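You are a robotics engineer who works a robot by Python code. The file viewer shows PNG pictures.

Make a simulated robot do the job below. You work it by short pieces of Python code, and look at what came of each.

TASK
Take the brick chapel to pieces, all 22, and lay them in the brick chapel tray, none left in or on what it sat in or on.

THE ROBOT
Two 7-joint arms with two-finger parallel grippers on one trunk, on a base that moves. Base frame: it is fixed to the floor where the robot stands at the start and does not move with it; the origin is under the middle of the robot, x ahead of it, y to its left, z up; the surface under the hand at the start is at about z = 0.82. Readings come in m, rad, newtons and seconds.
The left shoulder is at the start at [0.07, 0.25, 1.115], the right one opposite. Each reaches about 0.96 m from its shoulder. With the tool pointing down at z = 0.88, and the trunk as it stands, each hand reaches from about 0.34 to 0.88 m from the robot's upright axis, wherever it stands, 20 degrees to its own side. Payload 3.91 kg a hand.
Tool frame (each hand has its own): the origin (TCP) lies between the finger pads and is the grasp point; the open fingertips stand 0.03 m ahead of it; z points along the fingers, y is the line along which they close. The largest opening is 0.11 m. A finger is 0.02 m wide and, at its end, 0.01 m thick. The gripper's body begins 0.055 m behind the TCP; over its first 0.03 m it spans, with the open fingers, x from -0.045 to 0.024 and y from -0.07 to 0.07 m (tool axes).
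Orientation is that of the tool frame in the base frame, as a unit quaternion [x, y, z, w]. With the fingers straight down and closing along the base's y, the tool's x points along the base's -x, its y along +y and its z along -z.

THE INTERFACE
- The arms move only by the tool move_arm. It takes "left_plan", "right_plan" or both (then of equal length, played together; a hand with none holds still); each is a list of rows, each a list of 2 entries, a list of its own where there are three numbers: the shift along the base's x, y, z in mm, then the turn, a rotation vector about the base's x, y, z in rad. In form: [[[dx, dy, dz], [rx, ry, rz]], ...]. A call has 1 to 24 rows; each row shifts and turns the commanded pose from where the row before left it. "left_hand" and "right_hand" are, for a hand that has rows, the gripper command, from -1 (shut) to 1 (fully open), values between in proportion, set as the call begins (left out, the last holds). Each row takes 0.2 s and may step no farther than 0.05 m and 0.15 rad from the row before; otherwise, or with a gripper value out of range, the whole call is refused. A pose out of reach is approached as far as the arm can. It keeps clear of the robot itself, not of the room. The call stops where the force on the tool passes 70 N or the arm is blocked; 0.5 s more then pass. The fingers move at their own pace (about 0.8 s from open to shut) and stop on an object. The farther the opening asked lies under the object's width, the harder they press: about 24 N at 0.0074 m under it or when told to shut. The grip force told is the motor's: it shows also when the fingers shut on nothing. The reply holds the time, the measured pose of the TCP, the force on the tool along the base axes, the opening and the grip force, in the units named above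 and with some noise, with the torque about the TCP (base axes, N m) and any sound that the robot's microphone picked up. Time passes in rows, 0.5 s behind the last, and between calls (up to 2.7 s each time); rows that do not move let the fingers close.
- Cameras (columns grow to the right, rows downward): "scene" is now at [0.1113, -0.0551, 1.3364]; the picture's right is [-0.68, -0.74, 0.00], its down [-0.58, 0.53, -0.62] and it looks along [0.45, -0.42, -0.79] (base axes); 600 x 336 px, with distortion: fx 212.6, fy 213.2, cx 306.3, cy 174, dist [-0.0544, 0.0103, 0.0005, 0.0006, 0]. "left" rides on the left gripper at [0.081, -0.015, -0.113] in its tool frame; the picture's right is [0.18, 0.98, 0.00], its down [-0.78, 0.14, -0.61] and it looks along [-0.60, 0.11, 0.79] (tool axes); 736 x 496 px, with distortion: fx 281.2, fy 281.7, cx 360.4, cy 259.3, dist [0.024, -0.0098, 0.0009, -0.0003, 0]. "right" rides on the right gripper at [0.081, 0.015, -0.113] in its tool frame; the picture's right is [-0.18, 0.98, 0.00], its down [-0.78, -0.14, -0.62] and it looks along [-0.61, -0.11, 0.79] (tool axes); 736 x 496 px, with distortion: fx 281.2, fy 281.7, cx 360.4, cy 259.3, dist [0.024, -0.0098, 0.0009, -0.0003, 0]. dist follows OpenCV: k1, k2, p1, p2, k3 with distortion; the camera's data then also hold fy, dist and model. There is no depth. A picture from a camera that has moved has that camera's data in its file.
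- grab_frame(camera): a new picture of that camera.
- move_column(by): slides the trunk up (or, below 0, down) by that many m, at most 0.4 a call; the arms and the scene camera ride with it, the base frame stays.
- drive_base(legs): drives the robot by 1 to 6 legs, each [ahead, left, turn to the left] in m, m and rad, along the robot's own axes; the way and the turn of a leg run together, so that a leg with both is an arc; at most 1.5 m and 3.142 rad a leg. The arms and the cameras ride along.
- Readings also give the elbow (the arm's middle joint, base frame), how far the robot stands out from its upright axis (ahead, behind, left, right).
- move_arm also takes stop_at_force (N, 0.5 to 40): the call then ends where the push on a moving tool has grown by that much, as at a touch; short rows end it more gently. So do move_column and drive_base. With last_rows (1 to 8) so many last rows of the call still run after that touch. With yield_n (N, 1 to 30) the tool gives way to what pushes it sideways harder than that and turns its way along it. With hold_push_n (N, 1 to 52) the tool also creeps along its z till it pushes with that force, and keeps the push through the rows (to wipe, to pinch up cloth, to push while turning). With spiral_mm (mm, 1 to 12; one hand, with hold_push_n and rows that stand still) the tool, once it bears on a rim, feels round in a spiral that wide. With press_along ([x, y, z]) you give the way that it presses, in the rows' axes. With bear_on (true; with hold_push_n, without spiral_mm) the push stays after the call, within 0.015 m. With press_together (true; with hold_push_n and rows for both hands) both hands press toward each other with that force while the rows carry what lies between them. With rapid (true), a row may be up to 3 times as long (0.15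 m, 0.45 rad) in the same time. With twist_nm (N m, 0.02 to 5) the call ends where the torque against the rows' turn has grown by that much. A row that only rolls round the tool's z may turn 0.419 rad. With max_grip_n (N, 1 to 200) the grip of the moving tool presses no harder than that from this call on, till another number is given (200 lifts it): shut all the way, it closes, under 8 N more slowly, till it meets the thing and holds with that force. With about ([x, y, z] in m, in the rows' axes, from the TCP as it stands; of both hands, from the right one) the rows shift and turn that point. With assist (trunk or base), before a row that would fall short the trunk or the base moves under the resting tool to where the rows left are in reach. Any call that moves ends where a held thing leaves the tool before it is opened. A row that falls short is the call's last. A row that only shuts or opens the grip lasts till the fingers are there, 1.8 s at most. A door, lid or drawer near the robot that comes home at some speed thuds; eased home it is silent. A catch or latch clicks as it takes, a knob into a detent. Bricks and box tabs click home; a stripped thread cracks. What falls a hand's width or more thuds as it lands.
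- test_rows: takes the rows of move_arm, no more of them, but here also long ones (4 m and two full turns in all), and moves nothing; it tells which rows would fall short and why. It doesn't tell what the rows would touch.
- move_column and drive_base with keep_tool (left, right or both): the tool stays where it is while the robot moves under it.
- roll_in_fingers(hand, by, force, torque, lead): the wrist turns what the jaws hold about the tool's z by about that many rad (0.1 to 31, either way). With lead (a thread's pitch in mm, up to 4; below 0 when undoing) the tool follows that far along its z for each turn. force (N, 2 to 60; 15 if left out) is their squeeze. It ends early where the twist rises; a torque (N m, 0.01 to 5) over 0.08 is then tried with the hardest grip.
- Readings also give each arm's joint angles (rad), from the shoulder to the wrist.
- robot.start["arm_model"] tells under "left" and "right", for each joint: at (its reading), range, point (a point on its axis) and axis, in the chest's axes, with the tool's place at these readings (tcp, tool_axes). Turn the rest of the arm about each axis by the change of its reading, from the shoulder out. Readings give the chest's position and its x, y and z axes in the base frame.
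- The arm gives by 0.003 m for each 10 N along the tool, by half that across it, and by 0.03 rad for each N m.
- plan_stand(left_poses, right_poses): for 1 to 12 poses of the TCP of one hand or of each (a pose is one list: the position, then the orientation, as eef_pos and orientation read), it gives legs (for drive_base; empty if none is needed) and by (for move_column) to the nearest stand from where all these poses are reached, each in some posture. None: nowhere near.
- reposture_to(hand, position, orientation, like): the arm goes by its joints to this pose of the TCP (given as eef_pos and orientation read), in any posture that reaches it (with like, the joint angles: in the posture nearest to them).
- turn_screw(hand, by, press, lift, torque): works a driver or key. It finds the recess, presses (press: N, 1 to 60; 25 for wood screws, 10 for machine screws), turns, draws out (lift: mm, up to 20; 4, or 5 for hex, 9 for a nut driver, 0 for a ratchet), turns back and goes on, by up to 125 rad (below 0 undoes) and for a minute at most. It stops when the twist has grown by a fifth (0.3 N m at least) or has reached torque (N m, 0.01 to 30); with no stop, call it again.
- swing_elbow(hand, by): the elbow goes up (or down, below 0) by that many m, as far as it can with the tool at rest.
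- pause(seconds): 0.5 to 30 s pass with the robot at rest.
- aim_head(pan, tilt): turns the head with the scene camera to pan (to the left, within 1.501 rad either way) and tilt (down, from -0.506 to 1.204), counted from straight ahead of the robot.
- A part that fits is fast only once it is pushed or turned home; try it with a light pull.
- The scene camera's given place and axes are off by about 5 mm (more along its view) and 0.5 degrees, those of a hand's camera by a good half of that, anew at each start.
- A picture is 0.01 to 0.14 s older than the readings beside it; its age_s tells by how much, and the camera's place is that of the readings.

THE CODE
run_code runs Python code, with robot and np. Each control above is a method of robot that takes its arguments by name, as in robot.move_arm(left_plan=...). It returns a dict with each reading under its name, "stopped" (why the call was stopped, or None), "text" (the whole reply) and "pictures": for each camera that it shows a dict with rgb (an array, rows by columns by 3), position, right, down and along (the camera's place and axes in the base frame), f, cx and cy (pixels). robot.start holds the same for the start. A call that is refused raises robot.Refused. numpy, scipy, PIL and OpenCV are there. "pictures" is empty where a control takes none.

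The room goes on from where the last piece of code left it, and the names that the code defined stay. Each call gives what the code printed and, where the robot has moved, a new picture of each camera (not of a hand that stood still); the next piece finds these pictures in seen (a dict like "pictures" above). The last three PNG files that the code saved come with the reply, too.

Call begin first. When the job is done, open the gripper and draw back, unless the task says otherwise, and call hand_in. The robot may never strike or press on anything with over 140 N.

Request:
begin()

```text
The code runs in /workdir/runs/start0.
time_s: 0.0
left_eef_pos: [0.5756, -0.0561, 1.1482]
left_orientation: [0.001, 1.0, 0.001, 0.0]
left_contact_force: [0.3, -0.6, 0.0]
left_wrist_torque: [-0.03, 0.02, -0.02]
left_grip_width: 0.1099
left_gripper_force: 0.0
left_joint angles: [1.798, 0.11, -1.281, 1.344, -1.412, 1.92, -1.847]
left_elbow: [0.4557, 0.2728, 1.2097]
right_eef_pos: [0.3736, -0.4406, 1.124]
right_orientation: [-0.002, 1.0, 0.001, -0.002]
right_contact_force: [0.2, -0.9, -0.4]
right_wrist_torque: [-0.02, 0.03, -0.01]
right_grip_width: 0.11
right_gripper_force: 0.0
right_joint angles: [0.239, 1.927, 0.15, 2.133, -1.063, 1.702, -2.562]
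right_elbow: [0.0567, -0.6227, 1.2579]
trunk travel left (down, up): [-0.55, 0.39]
robot x, y, heading: [-0.0016, 0.0024, 0.001]
stands out: [0.624, 0.29, 0.35, 0.711]
chest position: [0.0039, -0.0032, 1.1151]
chest axes: [[1.0, 0.0, -0.0032], [0.0, 1.0, 0.0018], [0.0032, -0.0018, 1.0]]
head pan, tilt: [-0.744, 0.902]
at 0 s; pictures: scene, right, left
```

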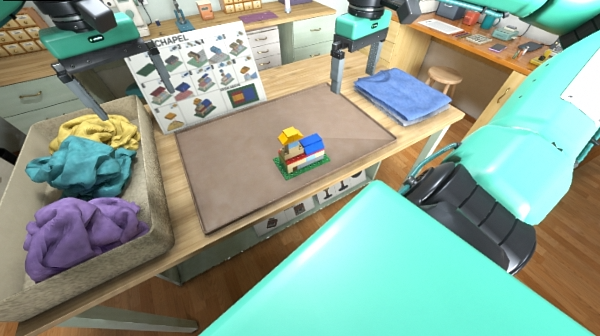

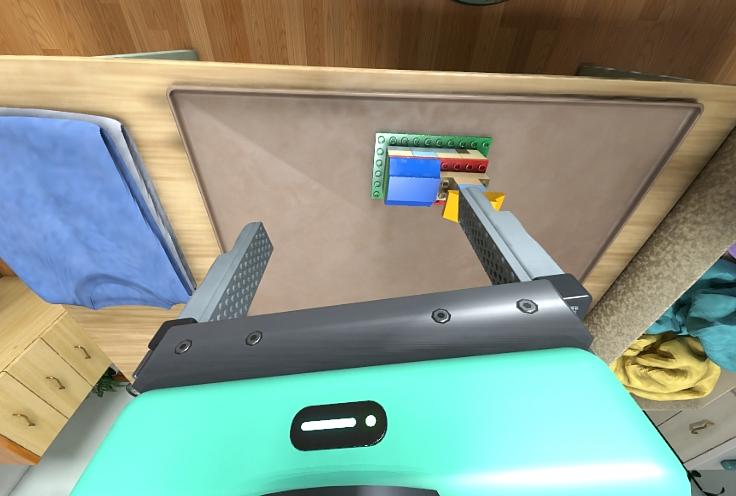

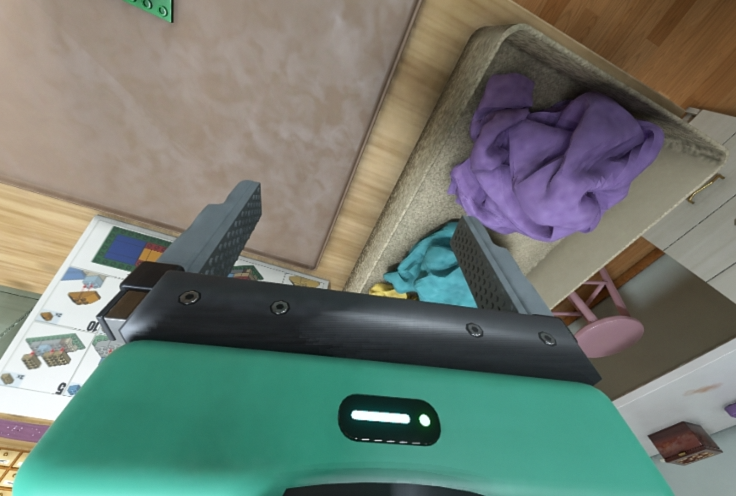

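```python
import numpy as np, cv2
from PIL import Image
print(robot.start.keys())
for k,v in robot.start['pictures'].items():
    print(k,{a:(b if a!='rgb' else b.shape) for a,b in v.items()})
print(robot.start['arm_model'])
P=robot.start['pictures']
def crop(p,box,s,name):
    im=Image.fromarray(p['rgb'] if isinstance(p,dict) else p).crop(box)
    im=im.resize((im.width*s,im.height*s),Image.BICUBIC); im.save(name)
crop(P['scene'],(100,0,480,260),3,'a.png')
crop(P['right'],(340,110,540,250),6,'b.png')
```

```text
dict_keys(['stopped', 'text', 'time_s', 'left_eef_pos', 'left_orientation', 'left_contact_force', 'left_wrist_torque', 'left_grip_width', 'left_gripper_force', 'left_joint angles', 'left_elbow', 'right_eef_pos', 'right_orientation', 'right_contact_force', 'right_wrist_torque', 'right_grip_width', 'right_gripper_force', 'right_joint angles', 'right_elbow', 'trunk travel left (down, up)', 'robot x, y, heading', 'stands out', 'chest position', 'chest axes', 'head pan, tilt', 'pictures', 'arm_model'])
scene {'position': array([ 0.1113, -0.0551,  1.3364]), 'right': array([-0.6772, -0.7358,  0.0008]), 'down': array([-0.579 ,  0.5323, -0.6176]), 'along': array([ 0.454 , -0.4187, -0.7865]), 'f': 212.6, 'cx': 306.3, 'cy': 174.0, 'fy': 213.2, 'dist': array([-0.0544,  0.0103,  0.0005,  0.0006,  0.    ]), 'model': 'radial', 'age_s': 0.041, 'rgb': (336, 600, 3)}
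right {'position': array([ 0.2943, -0.4266,  1.2366]), 'right': array([0.1765, 0.9843, 0.0012]), 'down': array([ 0.7764, -0.14  ,  0.6145]), 'along': array([ 0.605 , -0.1075, -0.789 ]), 'f': 281.2, 'cx': 360.4, 'cy': 259.3, 'fy': 281.7, 'dist': array([ 0.024 , -0.0098,  0.0009, -0.0003,  0.    ]), 'model': 'radial', 'age_s': 0.041, 'rgb': (496, 736, 3)}
left {'position': array([ 0.4946, -0.0706,  1.2617]), 'right': array([-0.1798,  0.9837,  0.0013]), 'down': array([0.7757, 0.141 , 0.6152]), 'along': array([ 0.605 ,  0.1117, -0.7883]), 'f': 281.2, 'cx': 360.4, 'cy': 259.3, 'fy': 281.7, 'dist': array([ 0.024 , -0.0098,  0.0009, -0.0003,  0.    ]), 'model': 'radial', 'age_s': 0.036, 'rgb': (496, 736, 3)}
{'left': {'at': [1.79717, 0.11013, -1.2816, 1.3446, -1.41267, 1.92039, -1.84621], 'range': [[-1.15192, 2.96706], [-0.40143, 2.56563], [-2.56563, 2.56563], [0.03491, 2.51327], [-2.86234, 2.86234], [-2.00713, 2.00713], [-3.00197, 3.00197]], 'point': [[0.0665, 0.1764, 0.0002], [0.0665, 0.252, 0.0001], [0.1826, 0.2653, 0.0272], [0.4543, 0.2772, 0.0966], [0.5031, 0.1767, 0.1406], [0.567, -0.0506, 0.2278], [0.5673, -0.0507, 0.1728]], 'axis': [[0.0, -1.0, 0.0018], [-0.2276, 0.0018, 0.9738], [-0.9678, -0.1104, -0.226], [0.2487, -0.2851, -0.9257], [-0.2538, 0.9031, -0.3464], [0.9622, 0.2722, 0.0046], [-0.0055, 0.0027, 1.0]], 'slides': [False, False, False, False, False, False, False], 'tcp': [0.568, -0.0511, 0.0378], 'tool_axes': [[-1.0, -0.0002, -0.0055], [-0.0002, 1.0, -0.0027], [0.0055, -0.0027, -1.0]]}, 'right': {'at': [0.23894, 1.92597, 0.14992, 2.13349, -1.06256, 1.70257, -2.56179], 'range': [[-1.15192, 2.96706], [-0.40143, 2.56563], [-2.56563, 2.56563], [0.03491, 2.51327], [-2.86234, 2.86234], [-2.00713, 2.00713], [-3.00197, 3.00197]], 'point': [[0.0665, -0.1723, 0.0009], [0.0665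, -0.2479, 0.001], [0.0564, -0.3604, 0.0417], [0.0516, -0.6217, 0.1442], [0.1581, -0.5725, 0.1699], [0.3665, -0.4356, 0.2037], [0.3667, -0.4357, 0.1487]], 'axis': [[0.0, -1.0, 0.0018], [-0.9708, -0.0004, -0.2398], [-0.0834, -0.937, 0.3393], [-0.3674, 0.3455, 0.8635], [0.828, 0.5443, 0.1345], [-0.5488, 0.8359, -0.0043], [0.0051, -0.0018, -1.0]], 'slides': [False, False, False, False, False, False, False], 'tcp': [0.3674, -0.4359, 0.0137], 'tool_axes': [[-1.0, -0.0012, -0.0051], [-0.0012, 1.0, -0.0018], [0.0051, -0.0018, -1.0]]}}
at 0 s; pictures: a.png, b.png
```

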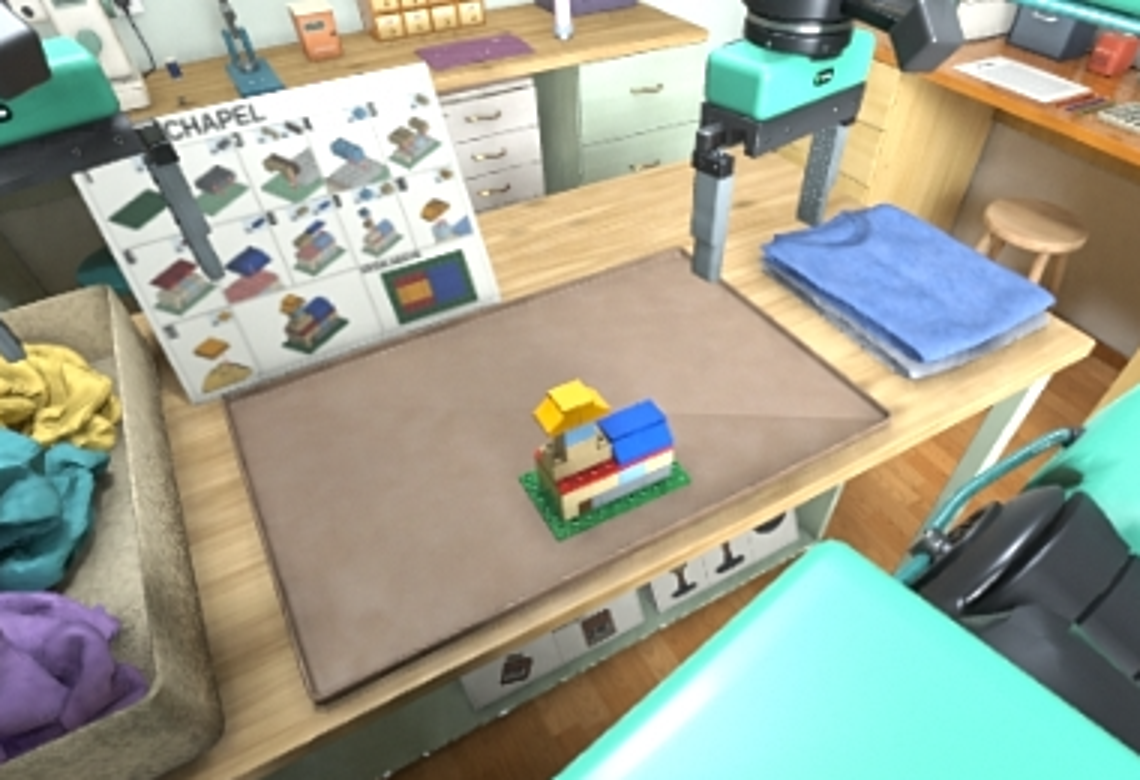

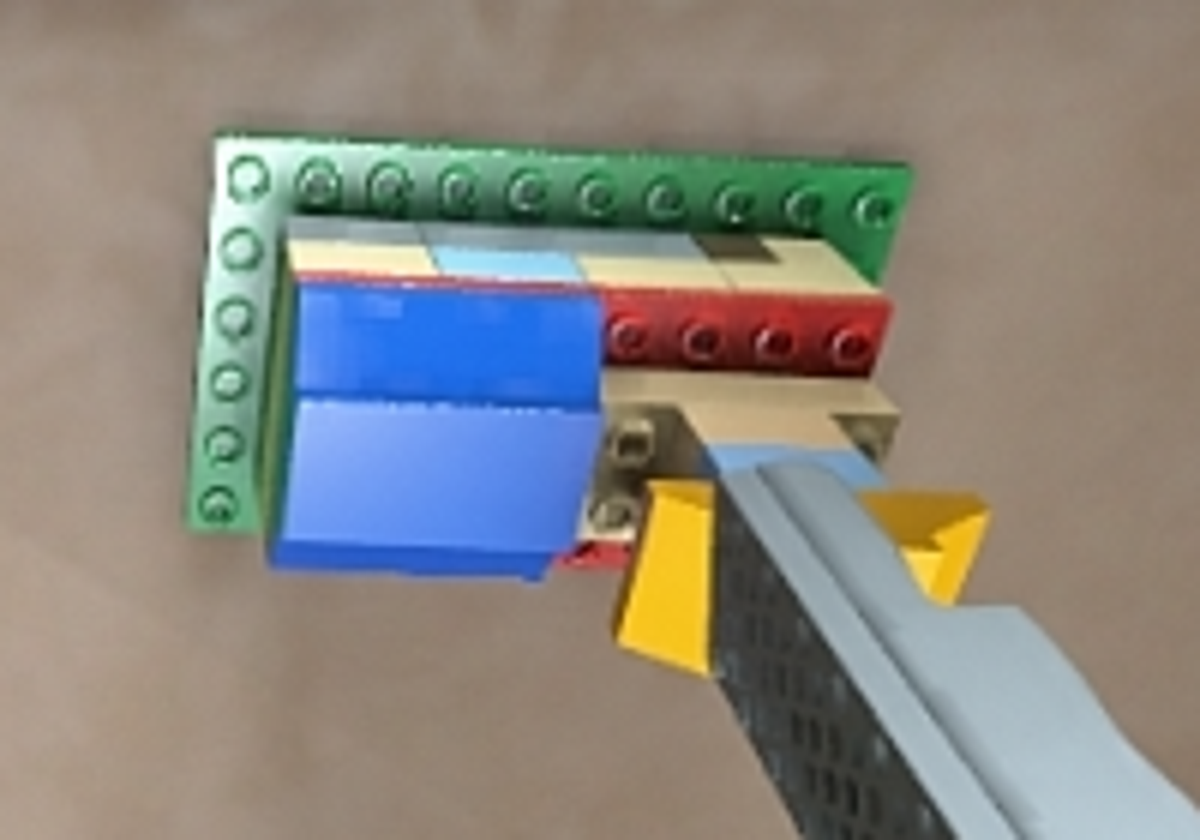

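```python
from scipy.spatial.transform import Rotation as Rot
np.set_printoptions(precision=4,suppress=True,linewidth=150)
def Kd(p): return np.array([[p['f'],0,p['cx']],[0,p.get('fy',p['f']),p['cy']],[0,0,1.]]),np.array(p['dist'],float)
def ray(p,u,v):
    K,d=Kd(p)
    x,y=cv2.undistortPointsIter(np.array([[[u,v]]],float),K,d,None,None,(cv2.TERM_CRITERIA_COUNT|cv2.TERM_CRITERIA_EPS,50,1e-9))[0,0]
    r=x*np.array(p['right'])+y*np.array(p['down'])+np.array(p['along'])
    return r/np.linalg.norm(r)
def bp(p,u,v,z):
    r=ray(p,u,v);o=np.array(p['position']);return o+r*(z-o[2])/r[2]
def proj(p,X):
    X=np.atleast_2d(np.array(X,float));K,d=Kd(p)
    Rm=np.array([p['right'],p['down'],p['along']]);c=(X-np.array(p['position']))@Rm.T
    return cv2.projectPoints(c,np.zeros(3),np.zeros(3),K,d)[0][:,0]
def tri(obs):
    A=np.zeros((3,3));b=np.zeros(3)
    for p,u,v in obs:
        r=ray(p,u,v);M=np.eye(3)-np.outer(r,r);A+=M;b+=M@np.array(p['position'])
    return np.linalg.solve(A,b)
for n,(u,v) in dict(p1=(376,132),p2=(492,137),p3=(371,198),t1=(168,89),t2=(704,103)).items(): print(n,bp(P['right'],u,v,0.825))
for n,(u,v) in dict(p1=(330,161),p2=(286,180),p4=(273,159),t1=(396,138),t2=(206,235),t3=(175,132),t4=(328,83),s1=(164,134),s2=(266,100),e1=(463,114)).items(): print(n,bp(P['scene'],u,v,0.825))
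print(tri([(P['right'],376,132),(P['scene'],330,161)]),tri([(P['right'],492,137),(P['scene'],286,180)]))
print(tri([(P['right'],168,89),(P['scene'],396,138)]),tri([(P['right'],704,103),(P['scene'],206,235)]))
```

```text
p1 [ 0.3967 -0.4227  0.825 ]
p2 [ 0.4318 -0.2662  0.825 ]
p3 [ 0.4918 -0.4444  0.825 ]
t1 [ 0.302  -0.6716  0.825 ]
t2 [ 0.4372 -0.0023  0.825 ]
p1 [ 0.3939 -0.4193  0.825 ]
p2 [ 0.4309 -0.2672  0.825 ]
p4 [ 0.525  -0.2896  0.825 ]
t1 [ 0.3098 -0.6737  0.825 ]
t2 [ 0.4344 -0.0079  0.825 ]
t3 [ 0.8827 -0.1021  0.825 ]
t4 [ 0.735  -0.7674  0.825 ]
s1 [ 0.9009 -0.0669  0.825 ]
s2 [ 0.8165 -0.4715  0.825 ]
e1 [ 0.202  -1.0105  0.825 ]
[ 0.3974 -0.4229  0.8198] [ 0.431  -0.2668  0.8257]
[ 0.304  -0.6639  0.8349] [ 0.434  -0.0078  0.8289]
at 0 s; pictures: none, as the robot has not moved
```

```python
r=robot.aim_head(pan=-1.4,tilt=0.9); print(r['text'])
Image.fromarray(robot.grab_frame(camera='scene')['pictures']['scene']['rgb']).resize((1200,672)).save('a.png')
r=robot.aim_head(pan=-0.2,tilt=0.55)
g=robot.grab_frame(camera='scene'); print(g.keys())
crop(g['pictures']['scene'],(200,40,480,260),4,'b.png')
```

```text
time_s: 1.4
left_eef_pos: [0.5754, -0.056, 1.1482]
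left_orientation: [0.001, 1.0, 0.001, -0.001]
left_contact_force: [-0.6, -0.3, -0.4]
left_wrist_torque: [0.01, 0.0, -0.03]
left_grip_width: 0.1099
left_gripper_force: 0.1
left_joint angles: [1.798, 0.11, -1.281, 1.344, -1.412, 1.922, -1.847]
left_elbow: [0.4557, 0.2728, 1.2097]
right_eef_pos: [0.3735, -0.4403, 1.1239]
right_orientation: [-0.002, 1.0, 0.002, -0.002]
right_contact_force: [1.5, -0.5, 0.9]
right_wrist_torque: [-0.04, -0.02, -0.02]
right_grip_width: 0.11
right_gripper_force: 0.1
right_joint angles: [0.237, 1.927, 0.15, 2.133, -1.061, 1.702, -2.562]
right_elbow: [0.0567, -0.6227, 1.2579]
trunk travel left (down, up): [-0.55, 0.39]
robot x, y, heading: [-0.0016, 0.0024, 0.001]
stands out: [0.624, 0.29, 0.35, 0.711]
chest position: [0.0039, -0.0033, 1.1151]
chest axes: [[1.0, 0.0, -0.0032], [0.0, 1.0, 0.0018], [0.0032, -0.0018, 1.0]]
head pan, tilt: [-1.4, 0.902]
dict_keys(['stopped', 'text', 'taken', 'pictures'])
at 3 s; pictures: scene, a.png, b.png
```

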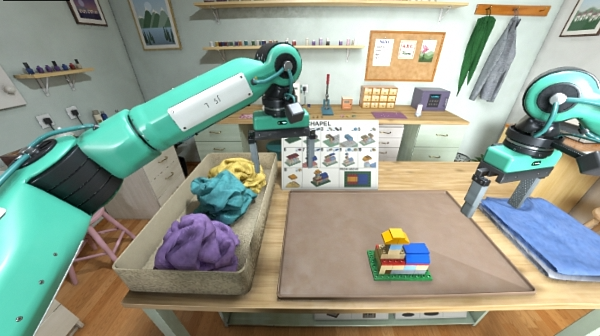

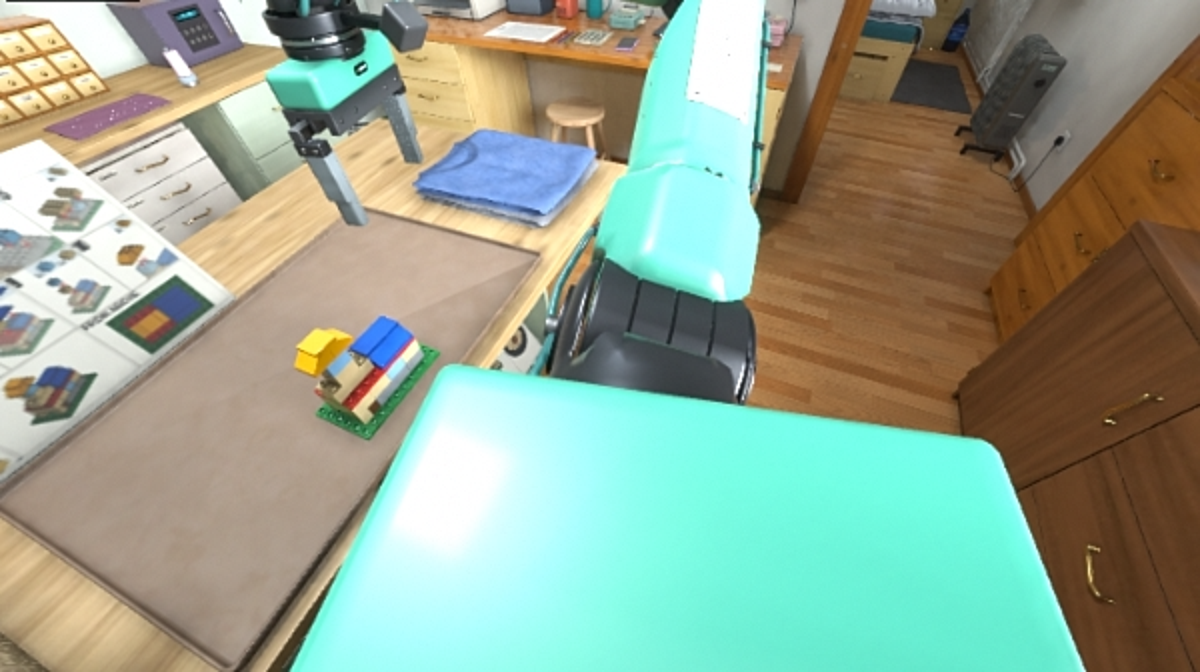

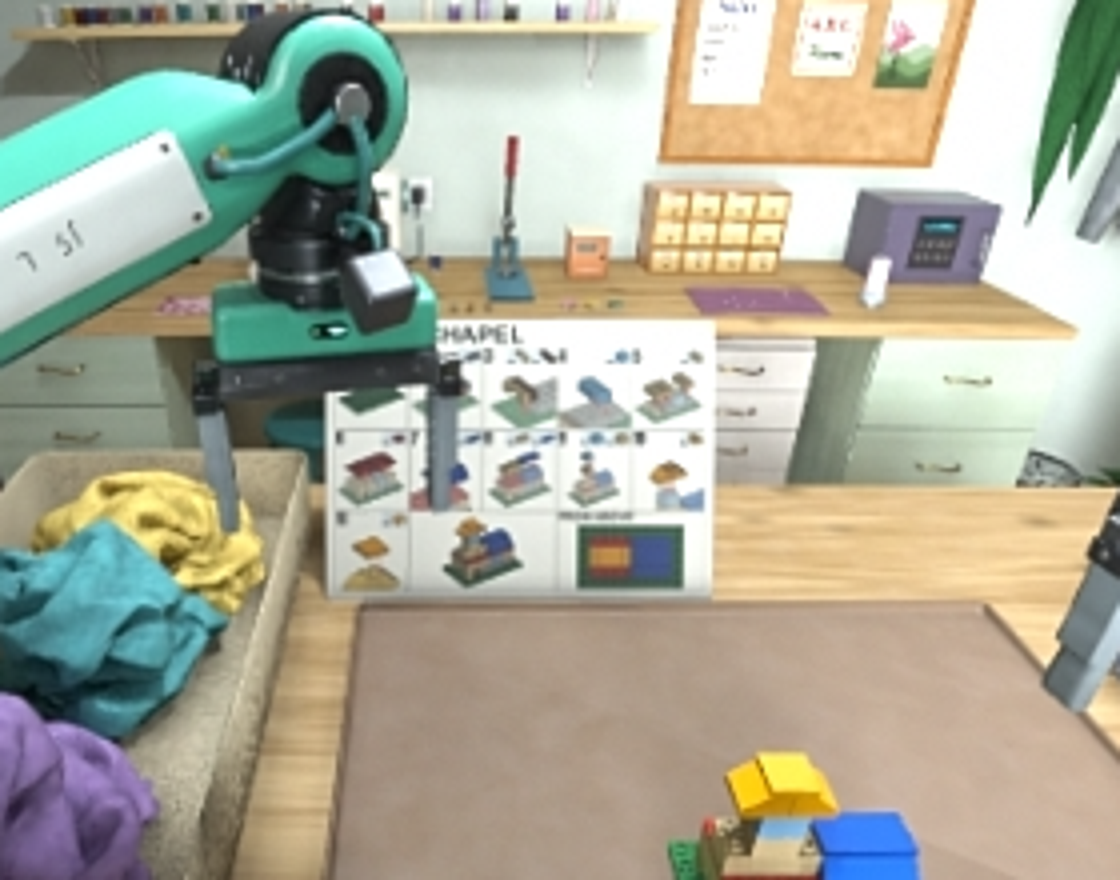

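```python
r=robot.drive_base(legs=[[0,0,-0.205],[-0.01,-0.25,0]]); print(r['text'])
r=robot.aim_head(pan=0,tilt=0.8)
```

```text
time_s: 6.5
left_eef_pos: [0.4922, -0.4143, 1.1485]
left_orientation: [0.101, 0.995, 0.0, -0.001]
left_contact_force: [0.0, 0.5, -0.8]
left_wrist_torque: [0.01, 0.02, -0.01]
left_grip_width: 0.1099
left_gripper_force: 0.0
left_joint angles: [1.798, 0.11, -1.281, 1.344, -1.412, 1.922, -1.847]
left_elbow: [0.446, -0.0664, 1.2098]
right_eef_pos: [0.2173, -0.7499, 1.1242]
right_orientation: [0.101, 0.995, 0.001, -0.001]
right_contact_force: [0.0, 1.0, -0.6]
right_wrist_torque: [0.01, 0.0, -0.01]
right_grip_width: 0.11
right_gripper_force: 0.1
right_joint angles: [0.237, 1.927, 0.15, 2.133, -1.061, 1.703, -2.562]
right_elbow: [-0.1291, -0.8647, 1.2575]
trunk travel left (down, up): [-0.55, 0.39]
robot x, y, heading: [-0.0592, -0.2481, -0.203]
stands out: [0.624, 0.29, 0.35, 0.71]
chest position: [-0.0575, -0.2476, 1.1158]
chest axes: [[0.9796, -0.2011, -0.0032], [0.2011, 0.9796, 0.0015], [0.0029, -0.0021, 1.0]]
head pan, tilt: [-0.202, 0.55]
at 8 s; pictures: scene, right, left
```

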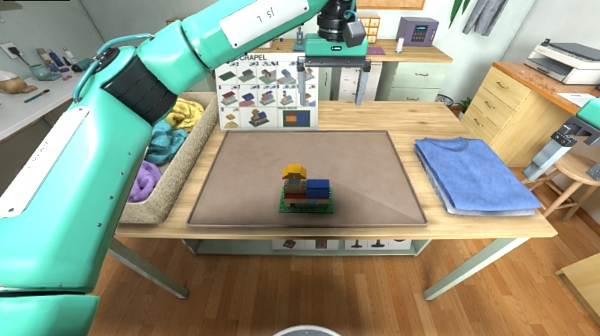

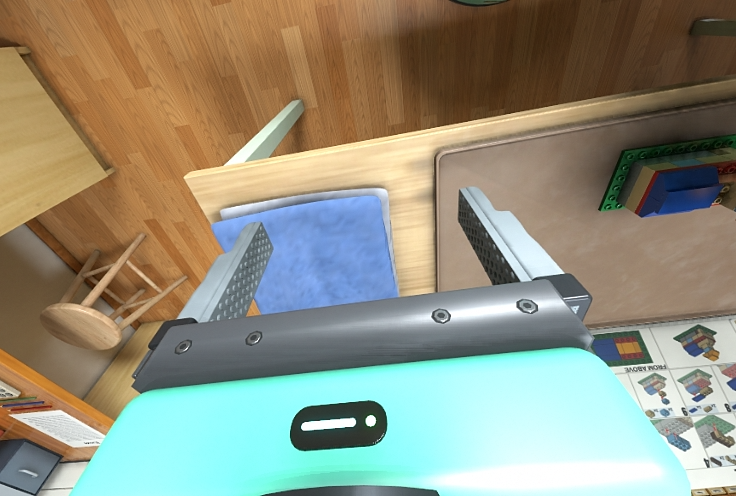

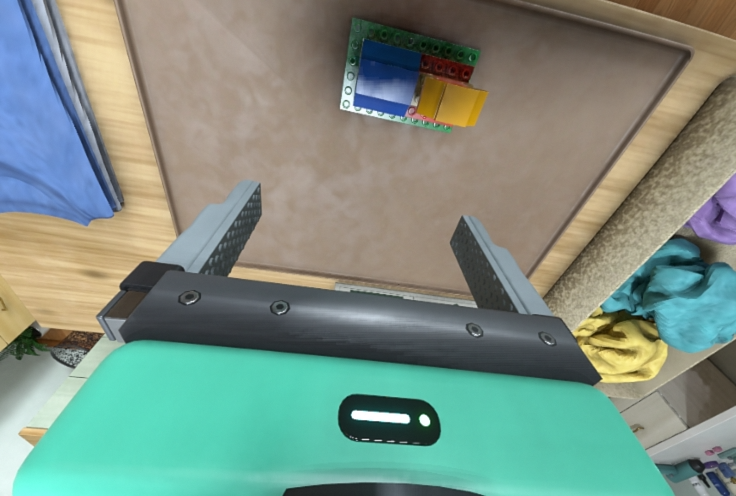

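```python
G0=g['pictures']['scene']
print('TR',tri([(P['scene'],100+428/3,63/3),(G0,200+715/4,40+321/4)]))
print('BR',tri([(P['scene'],100+500/3,300/3),(G0,200+713/4,40+597/4)]))
print('BL',tri([(P['scene'],100+192/3,403/3),(G0,200+328/4,40+597/4)]))
TH=-0.207
O=np.array([0.461,-0.356,0.0])
def Rw(): return Rot.from_euler('z',TH)
def W2B(p): return O+Rw().apply(np.array(p,float))
def B2W(p): return Rw().inv().apply(np.array(p,float)-O)
RD=Rot.from_quat([0,1,0,0])
def ori(yaw=0,tilt=0,tdir=0):
    # W frame: yaw of tool about vertical (deg); then tilt so that fingers point toward azimuth tdir
    ax=np.array([np.sin(np.radians(tdir)),-np.cos(np.radians(tdir)),0])
    return Rw()*Rot.from_rotvec(ax*np.radians(tilt))*Rot.from_euler('z',yaw,degrees=True)*RD
S=dict(r)
def upd(r):
    global S
    S=dict(S); S.update({k:v for k,v in r.items()})
    return r
def pose(h): return np.array(S[h+'_eef_pos']),Rot.from_quat(S[h+'_orientation'])
def rows_to(p0,R0,p1,R1,step=0.04,astep=0.13,n=None):
    d=np.array(p1)-p0; rv=(R1*R0.inv()).as_rotvec()
    if n is None: n=max(1,int(np.ceil(max(np.linalg.norm(d)/step,np.linalg.norm(rv)/astep))))
    return [[list(d/n*1000),list(rv/n)] for i in range(n)]
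def st(h):
    p,R=pose(h); f=Rw().inv().apply(S[h+'_contact_force']); t=Rw().inv().apply(S[h+'_wrist_torque'])
    snd=[l for l in S['text'].split('\n') if 'sound' in l.lower() or 'heard' in l.lower() or 'microph' in l.lower()]
    print(h,'t=%.1f'%S['time_s'],'W',np.round(B2W(p)*1000,1),'F',np.round(f,1),'T',np.round(t,2),'w %.1f'%(S[h+'_grip_width']*1000),'gf',S[h+'_gripper_force'],'stop',S['stopped'],snd)
def go(h,pw,R=None,grip=None,step=0.04,astep=0.13,v=True,**kw):
    p0,R0=pose(h); R=R0 if R is None else R
    p1=W2B(np.array(pw)/1000.) if pw is not None else p0
    rows=rows_to(p0,R0,p1,R,step,astep)
    while rows:
        a={h+'_plan':rows[:24]}; rows=rows[24:]
        if grip is not None: a[h+'_hand']=grip
        r=upd(robot.move_arm(**a,**kw))
        if r['stopped']: break
    if v:
        st(h)
        p,Rn=pose(h); e=np.linalg.norm(p-p1)*1000; ea=np.degrees((Rn*R.inv()).magnitude())
        if e>2 or ea>1: print('   err mm %.1f deg %.1f'%(e,ea))
    return r
def test(h,pw,R):
    p0,R0=pose(h)
    r=robot.test_rows(**{h+'_plan':rows_to(p0,R0,W2B(np.array(pw)/1000.),R,0.1,0.3)}); print(r['text']); return r
def cam(c): return robot.grab_frame(camera=c)['pictures'][c]
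print(r.keys())
print(B2W(tri([(P['scene'],100+428/3,63/3),(G0,200+715/4,40+321/4)])),B2W([0.9,-0.067,.825]),B2W([0.8165,-0.4715,.825]))
print(ori(0,60,0).as_matrix())
st('left');st('right')
```

```text
TR [ 1.0147 -0.5395  1.0651]
BR [ 0.7956 -0.4633  0.8402]
BL [ 0.9028 -0.067   0.8232]
dict_keys(['stopped', 'text', 'time_s', 'left_eef_pos', 'left_orientation', 'left_contact_force', 'left_wrist_torque', 'left_grip_width', 'left_gripper_force', 'left_joint angles', 'left_elbow', 'right_eef_pos', 'right_orientation', 'right_contact_force', 'right_wrist_torque', 'right_grip_width', 'right_gripper_force', 'right_joint angles', 'right_elbow', 'trunk travel left (down, up)', 'robot x, y, heading', 'stands out', 'chest position', 'chest axes', 'head pan, tilt', 'pictures'])
[ 0.5796 -0.0658  1.0651] [0.3702 0.3731 0.825 ] [ 0.3716 -0.04    0.825 ]
[[-0.4893  0.2055  0.8475]
 [ 0.1028  0.9787 -0.178 ]
 [-0.866   0.     -0.5   ]]
left t=7.7 W [  42.4  -51.1 1148.5] F [-0.1 -0.5 -0.3] T [ 0.01 -0.03 -0.02] w 109.9 gf 0.0 stop None []
right t=7.7 W [-157.6 -436.  1123.9] F [1.1 0.  0.1] T [-0.    0.01 -0.01] w 110.0 gf 0.0 stop None []
at 8 s; pictures: none, as the robot has not moved
```

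```python
test('left',[320,170,1060],ori(0,58,0))
go('left',[150,170,1150],ori(0,30,0))
go('left',[320,170,1065],ori(0,58,0))
p=cam('left'); im=Image.fromarray(p['rgb']).rotate(180); im.resize((1472,992),Image.BICUBIC).save('a.png')
```

```text
every row is in reach
left t=10.2 W [ 148.3  171.3 1151.6] F [-0.2 -0.6  0. ] T [ 0.02  0.02 -0.02] w 109.9 gf 0.1 stop None []
   err mm 2.7 deg 0.4
left t=12.0 W [ 320.7  169.1 1063. ] F [ 0.3  0.4 -0.7] T [0.   0.   0.02] w 109.9 gf 0.0 stop None []
   err mm 2.3 deg 0.3
at 12 s; pictures: scene, left, a.png
```

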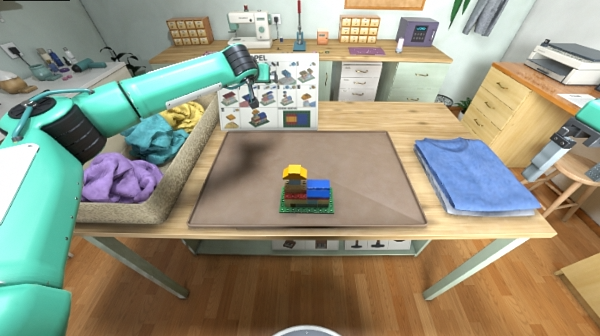

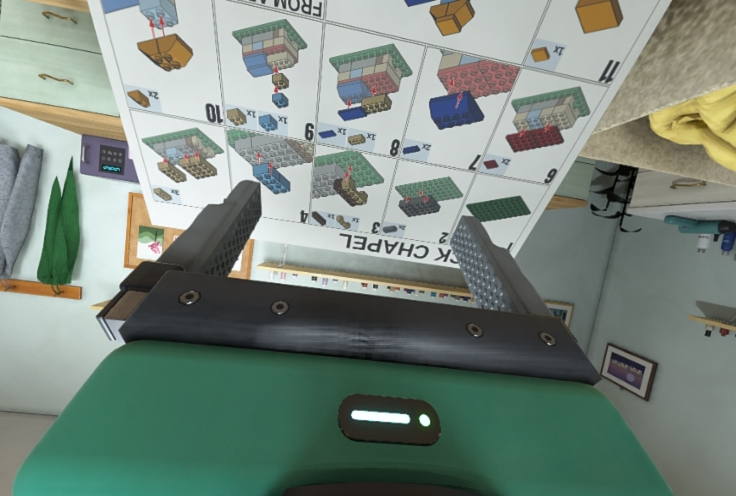

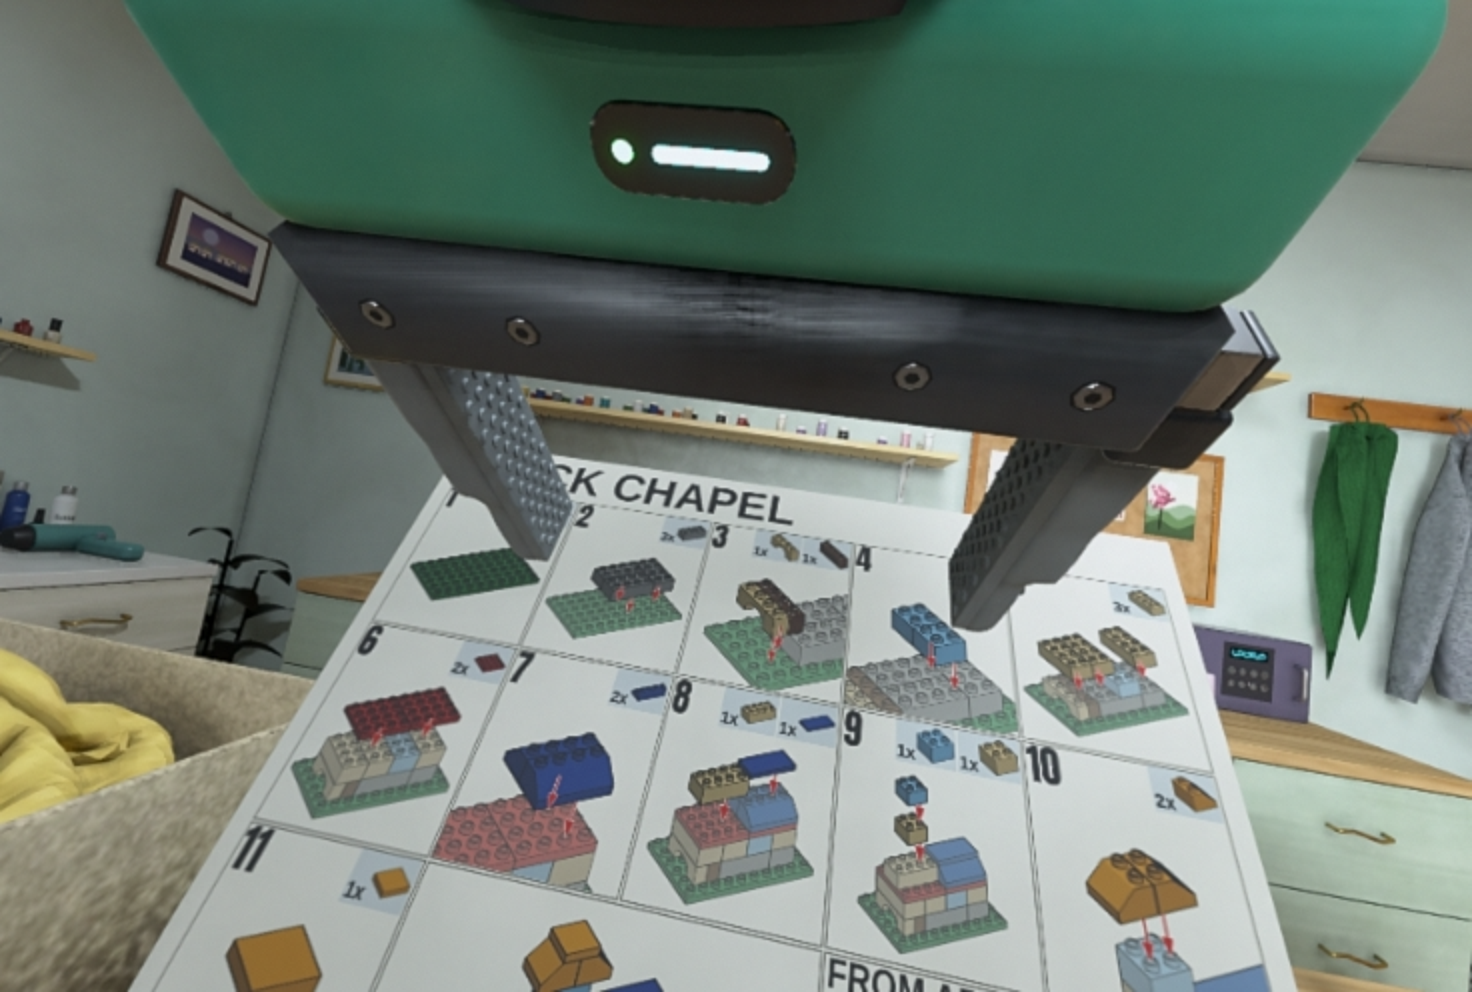

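```python
SA=p
go('left',[345,170,1075],ori(0,42,0))
SB=cam('left'); im=Image.fromarray(SB['rgb']).rotate(180).crop((0,180,736,496)); im.resize((1472,632),Image.BICUBIC).save('a.png')
```

```text
left t=13.1 W [ 344.6  171.5 1076.3] F [-0.1 -0.1  0.4] T [-0.02  0.01  0.  ] w 109.9 gf 0.1 stop None []
   err mm 2.0 deg 0.3
at 13 s; pictures: scene, left, a.png
```

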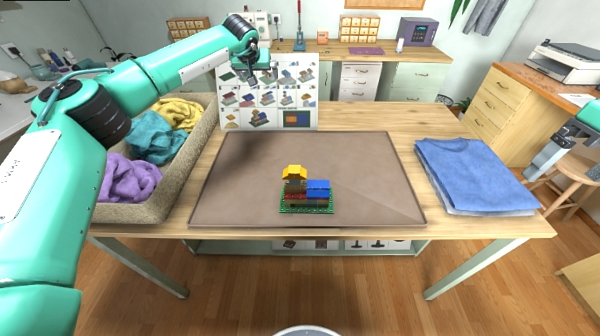

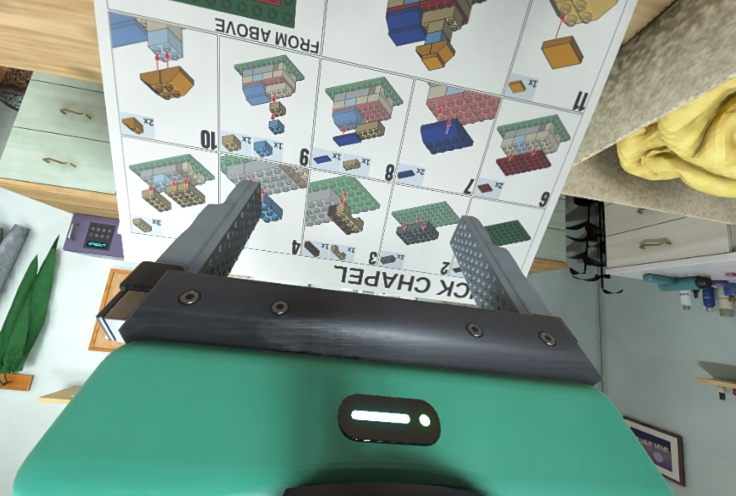

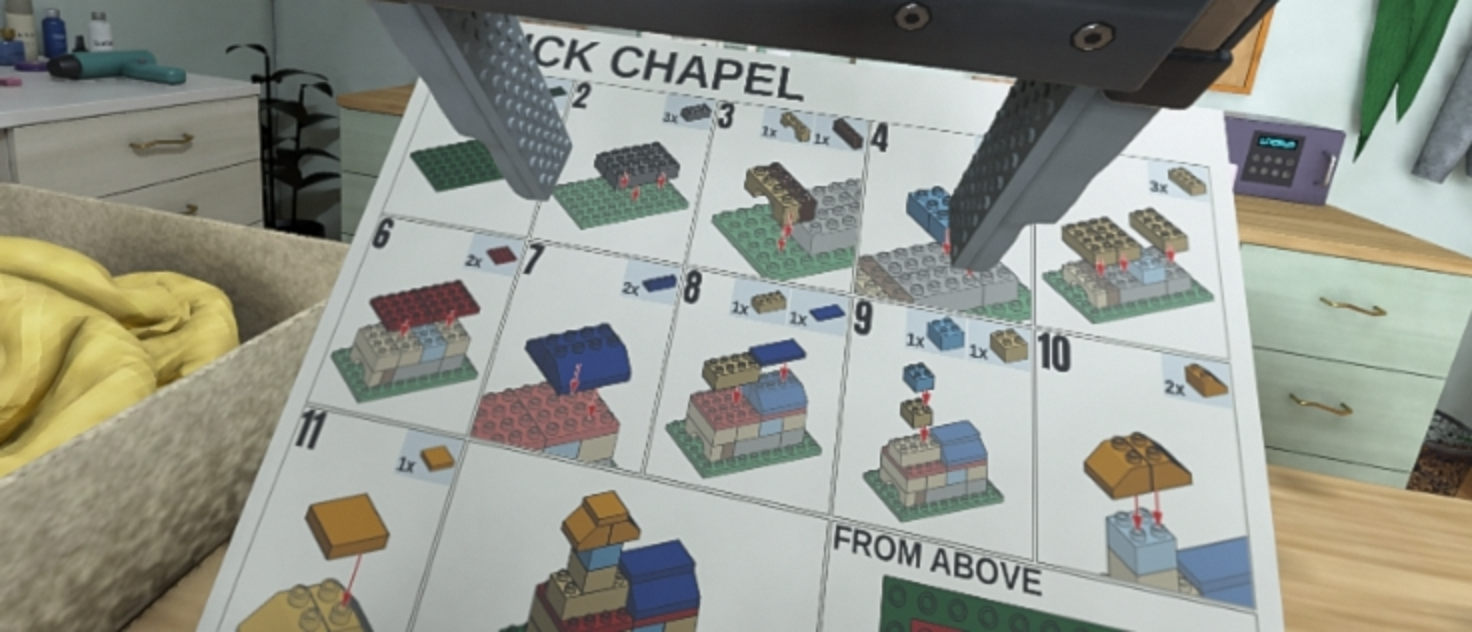

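```python
A=np.array(Image.fromarray(SA['rgb']).rotate(180));B=np.array(Image.fromarray(SB['rgb']).rotate(180))
crop(A,(260,250,440,360),8,'a.png')
crop(A,(410,270,620,380),7,'b.png')
crop(B,(150,280,520,450),4,'c.png')
```

```text
at 13 s; pictures: a.png, b.png, c.png
```

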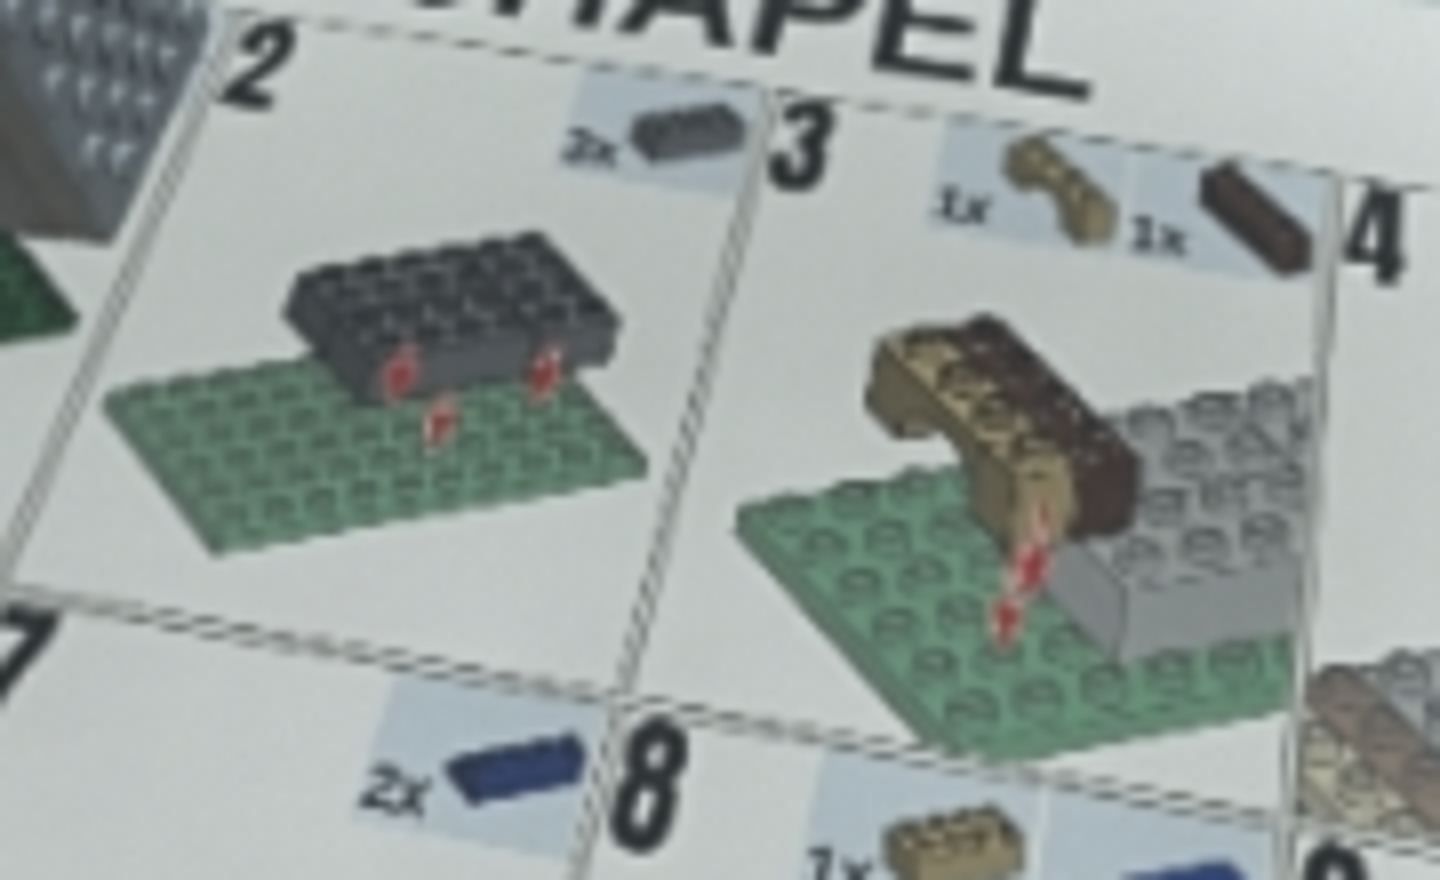

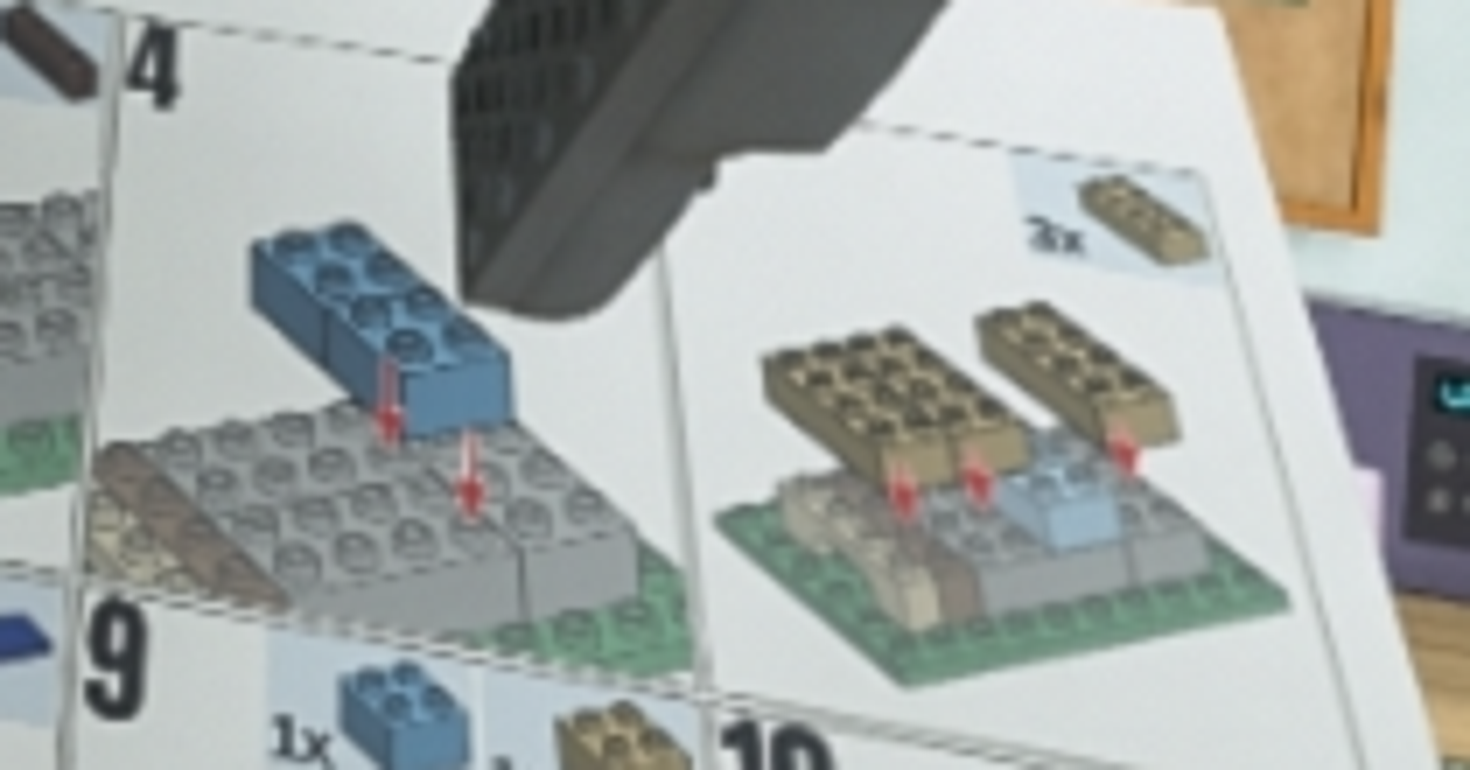

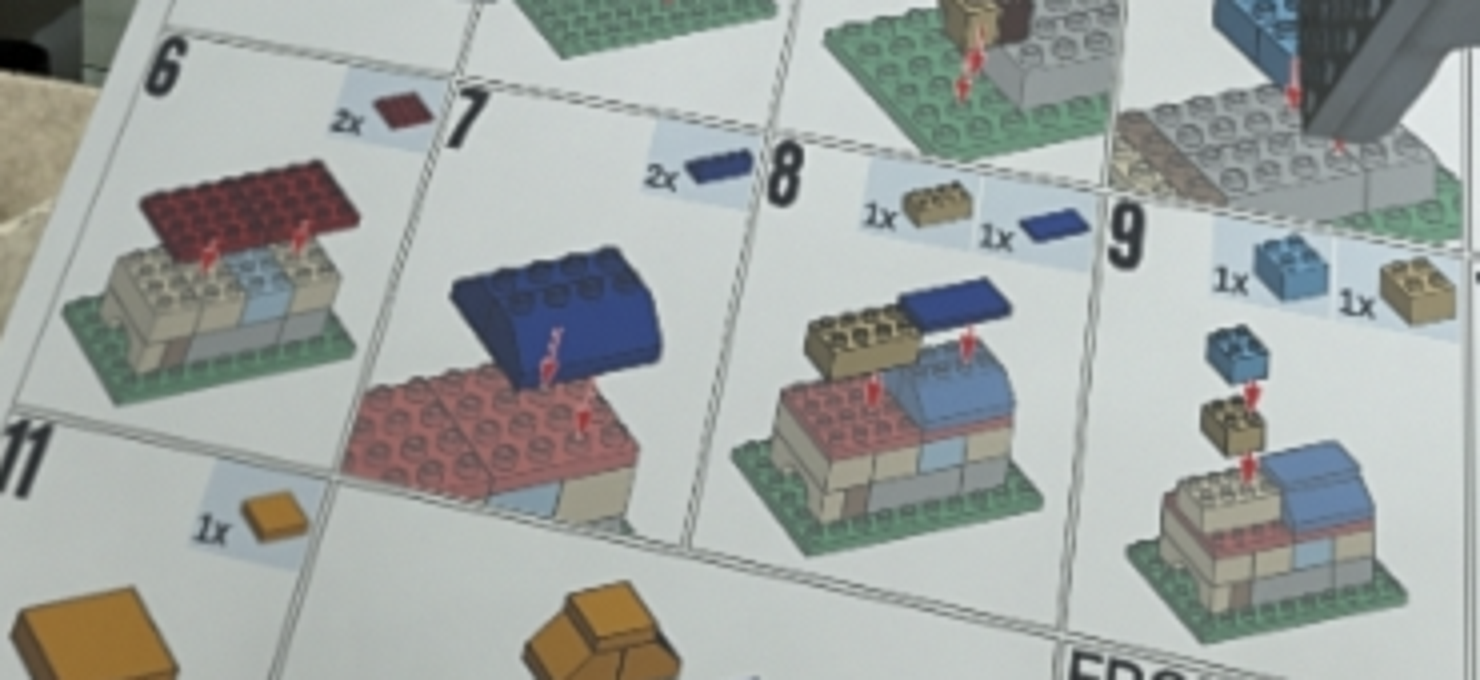

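```python
go('left',[60,280,1100],ori(0,0,0))
go('right',[-40,-100,1080],ori(0,0,0))
go('right',[-50,0,1020],ori(0,0,0))
V1=cam('right')
crop(V1,(200,0,560,300),4,'a.png')
```

```text
left t=15.9 W [  60.7  280.4 1099.6] F [-0.4 -0.2  0.6] T [-0.01 -0.01 -0.03] w 109.9 gf 0.2 stop None []
right t=19.1 W [ -41.9  -99.  1081.7] F [ 1.6  0.4 -0.5] T [0.03 0.02 0.01] w 110.0 gf 0.0 stop None []
   err mm 2.8 deg 0.3
right t=19.8 W [ -43.5  -91.4 1076.5] F [0.  0.4 0.1] T [-0.03 -0.01 -0.01] w 110.0 gf 0.0 stop None []
   err mm 107.6 deg 0.1
at 20 s; pictures: scene, right, left, a.png
```

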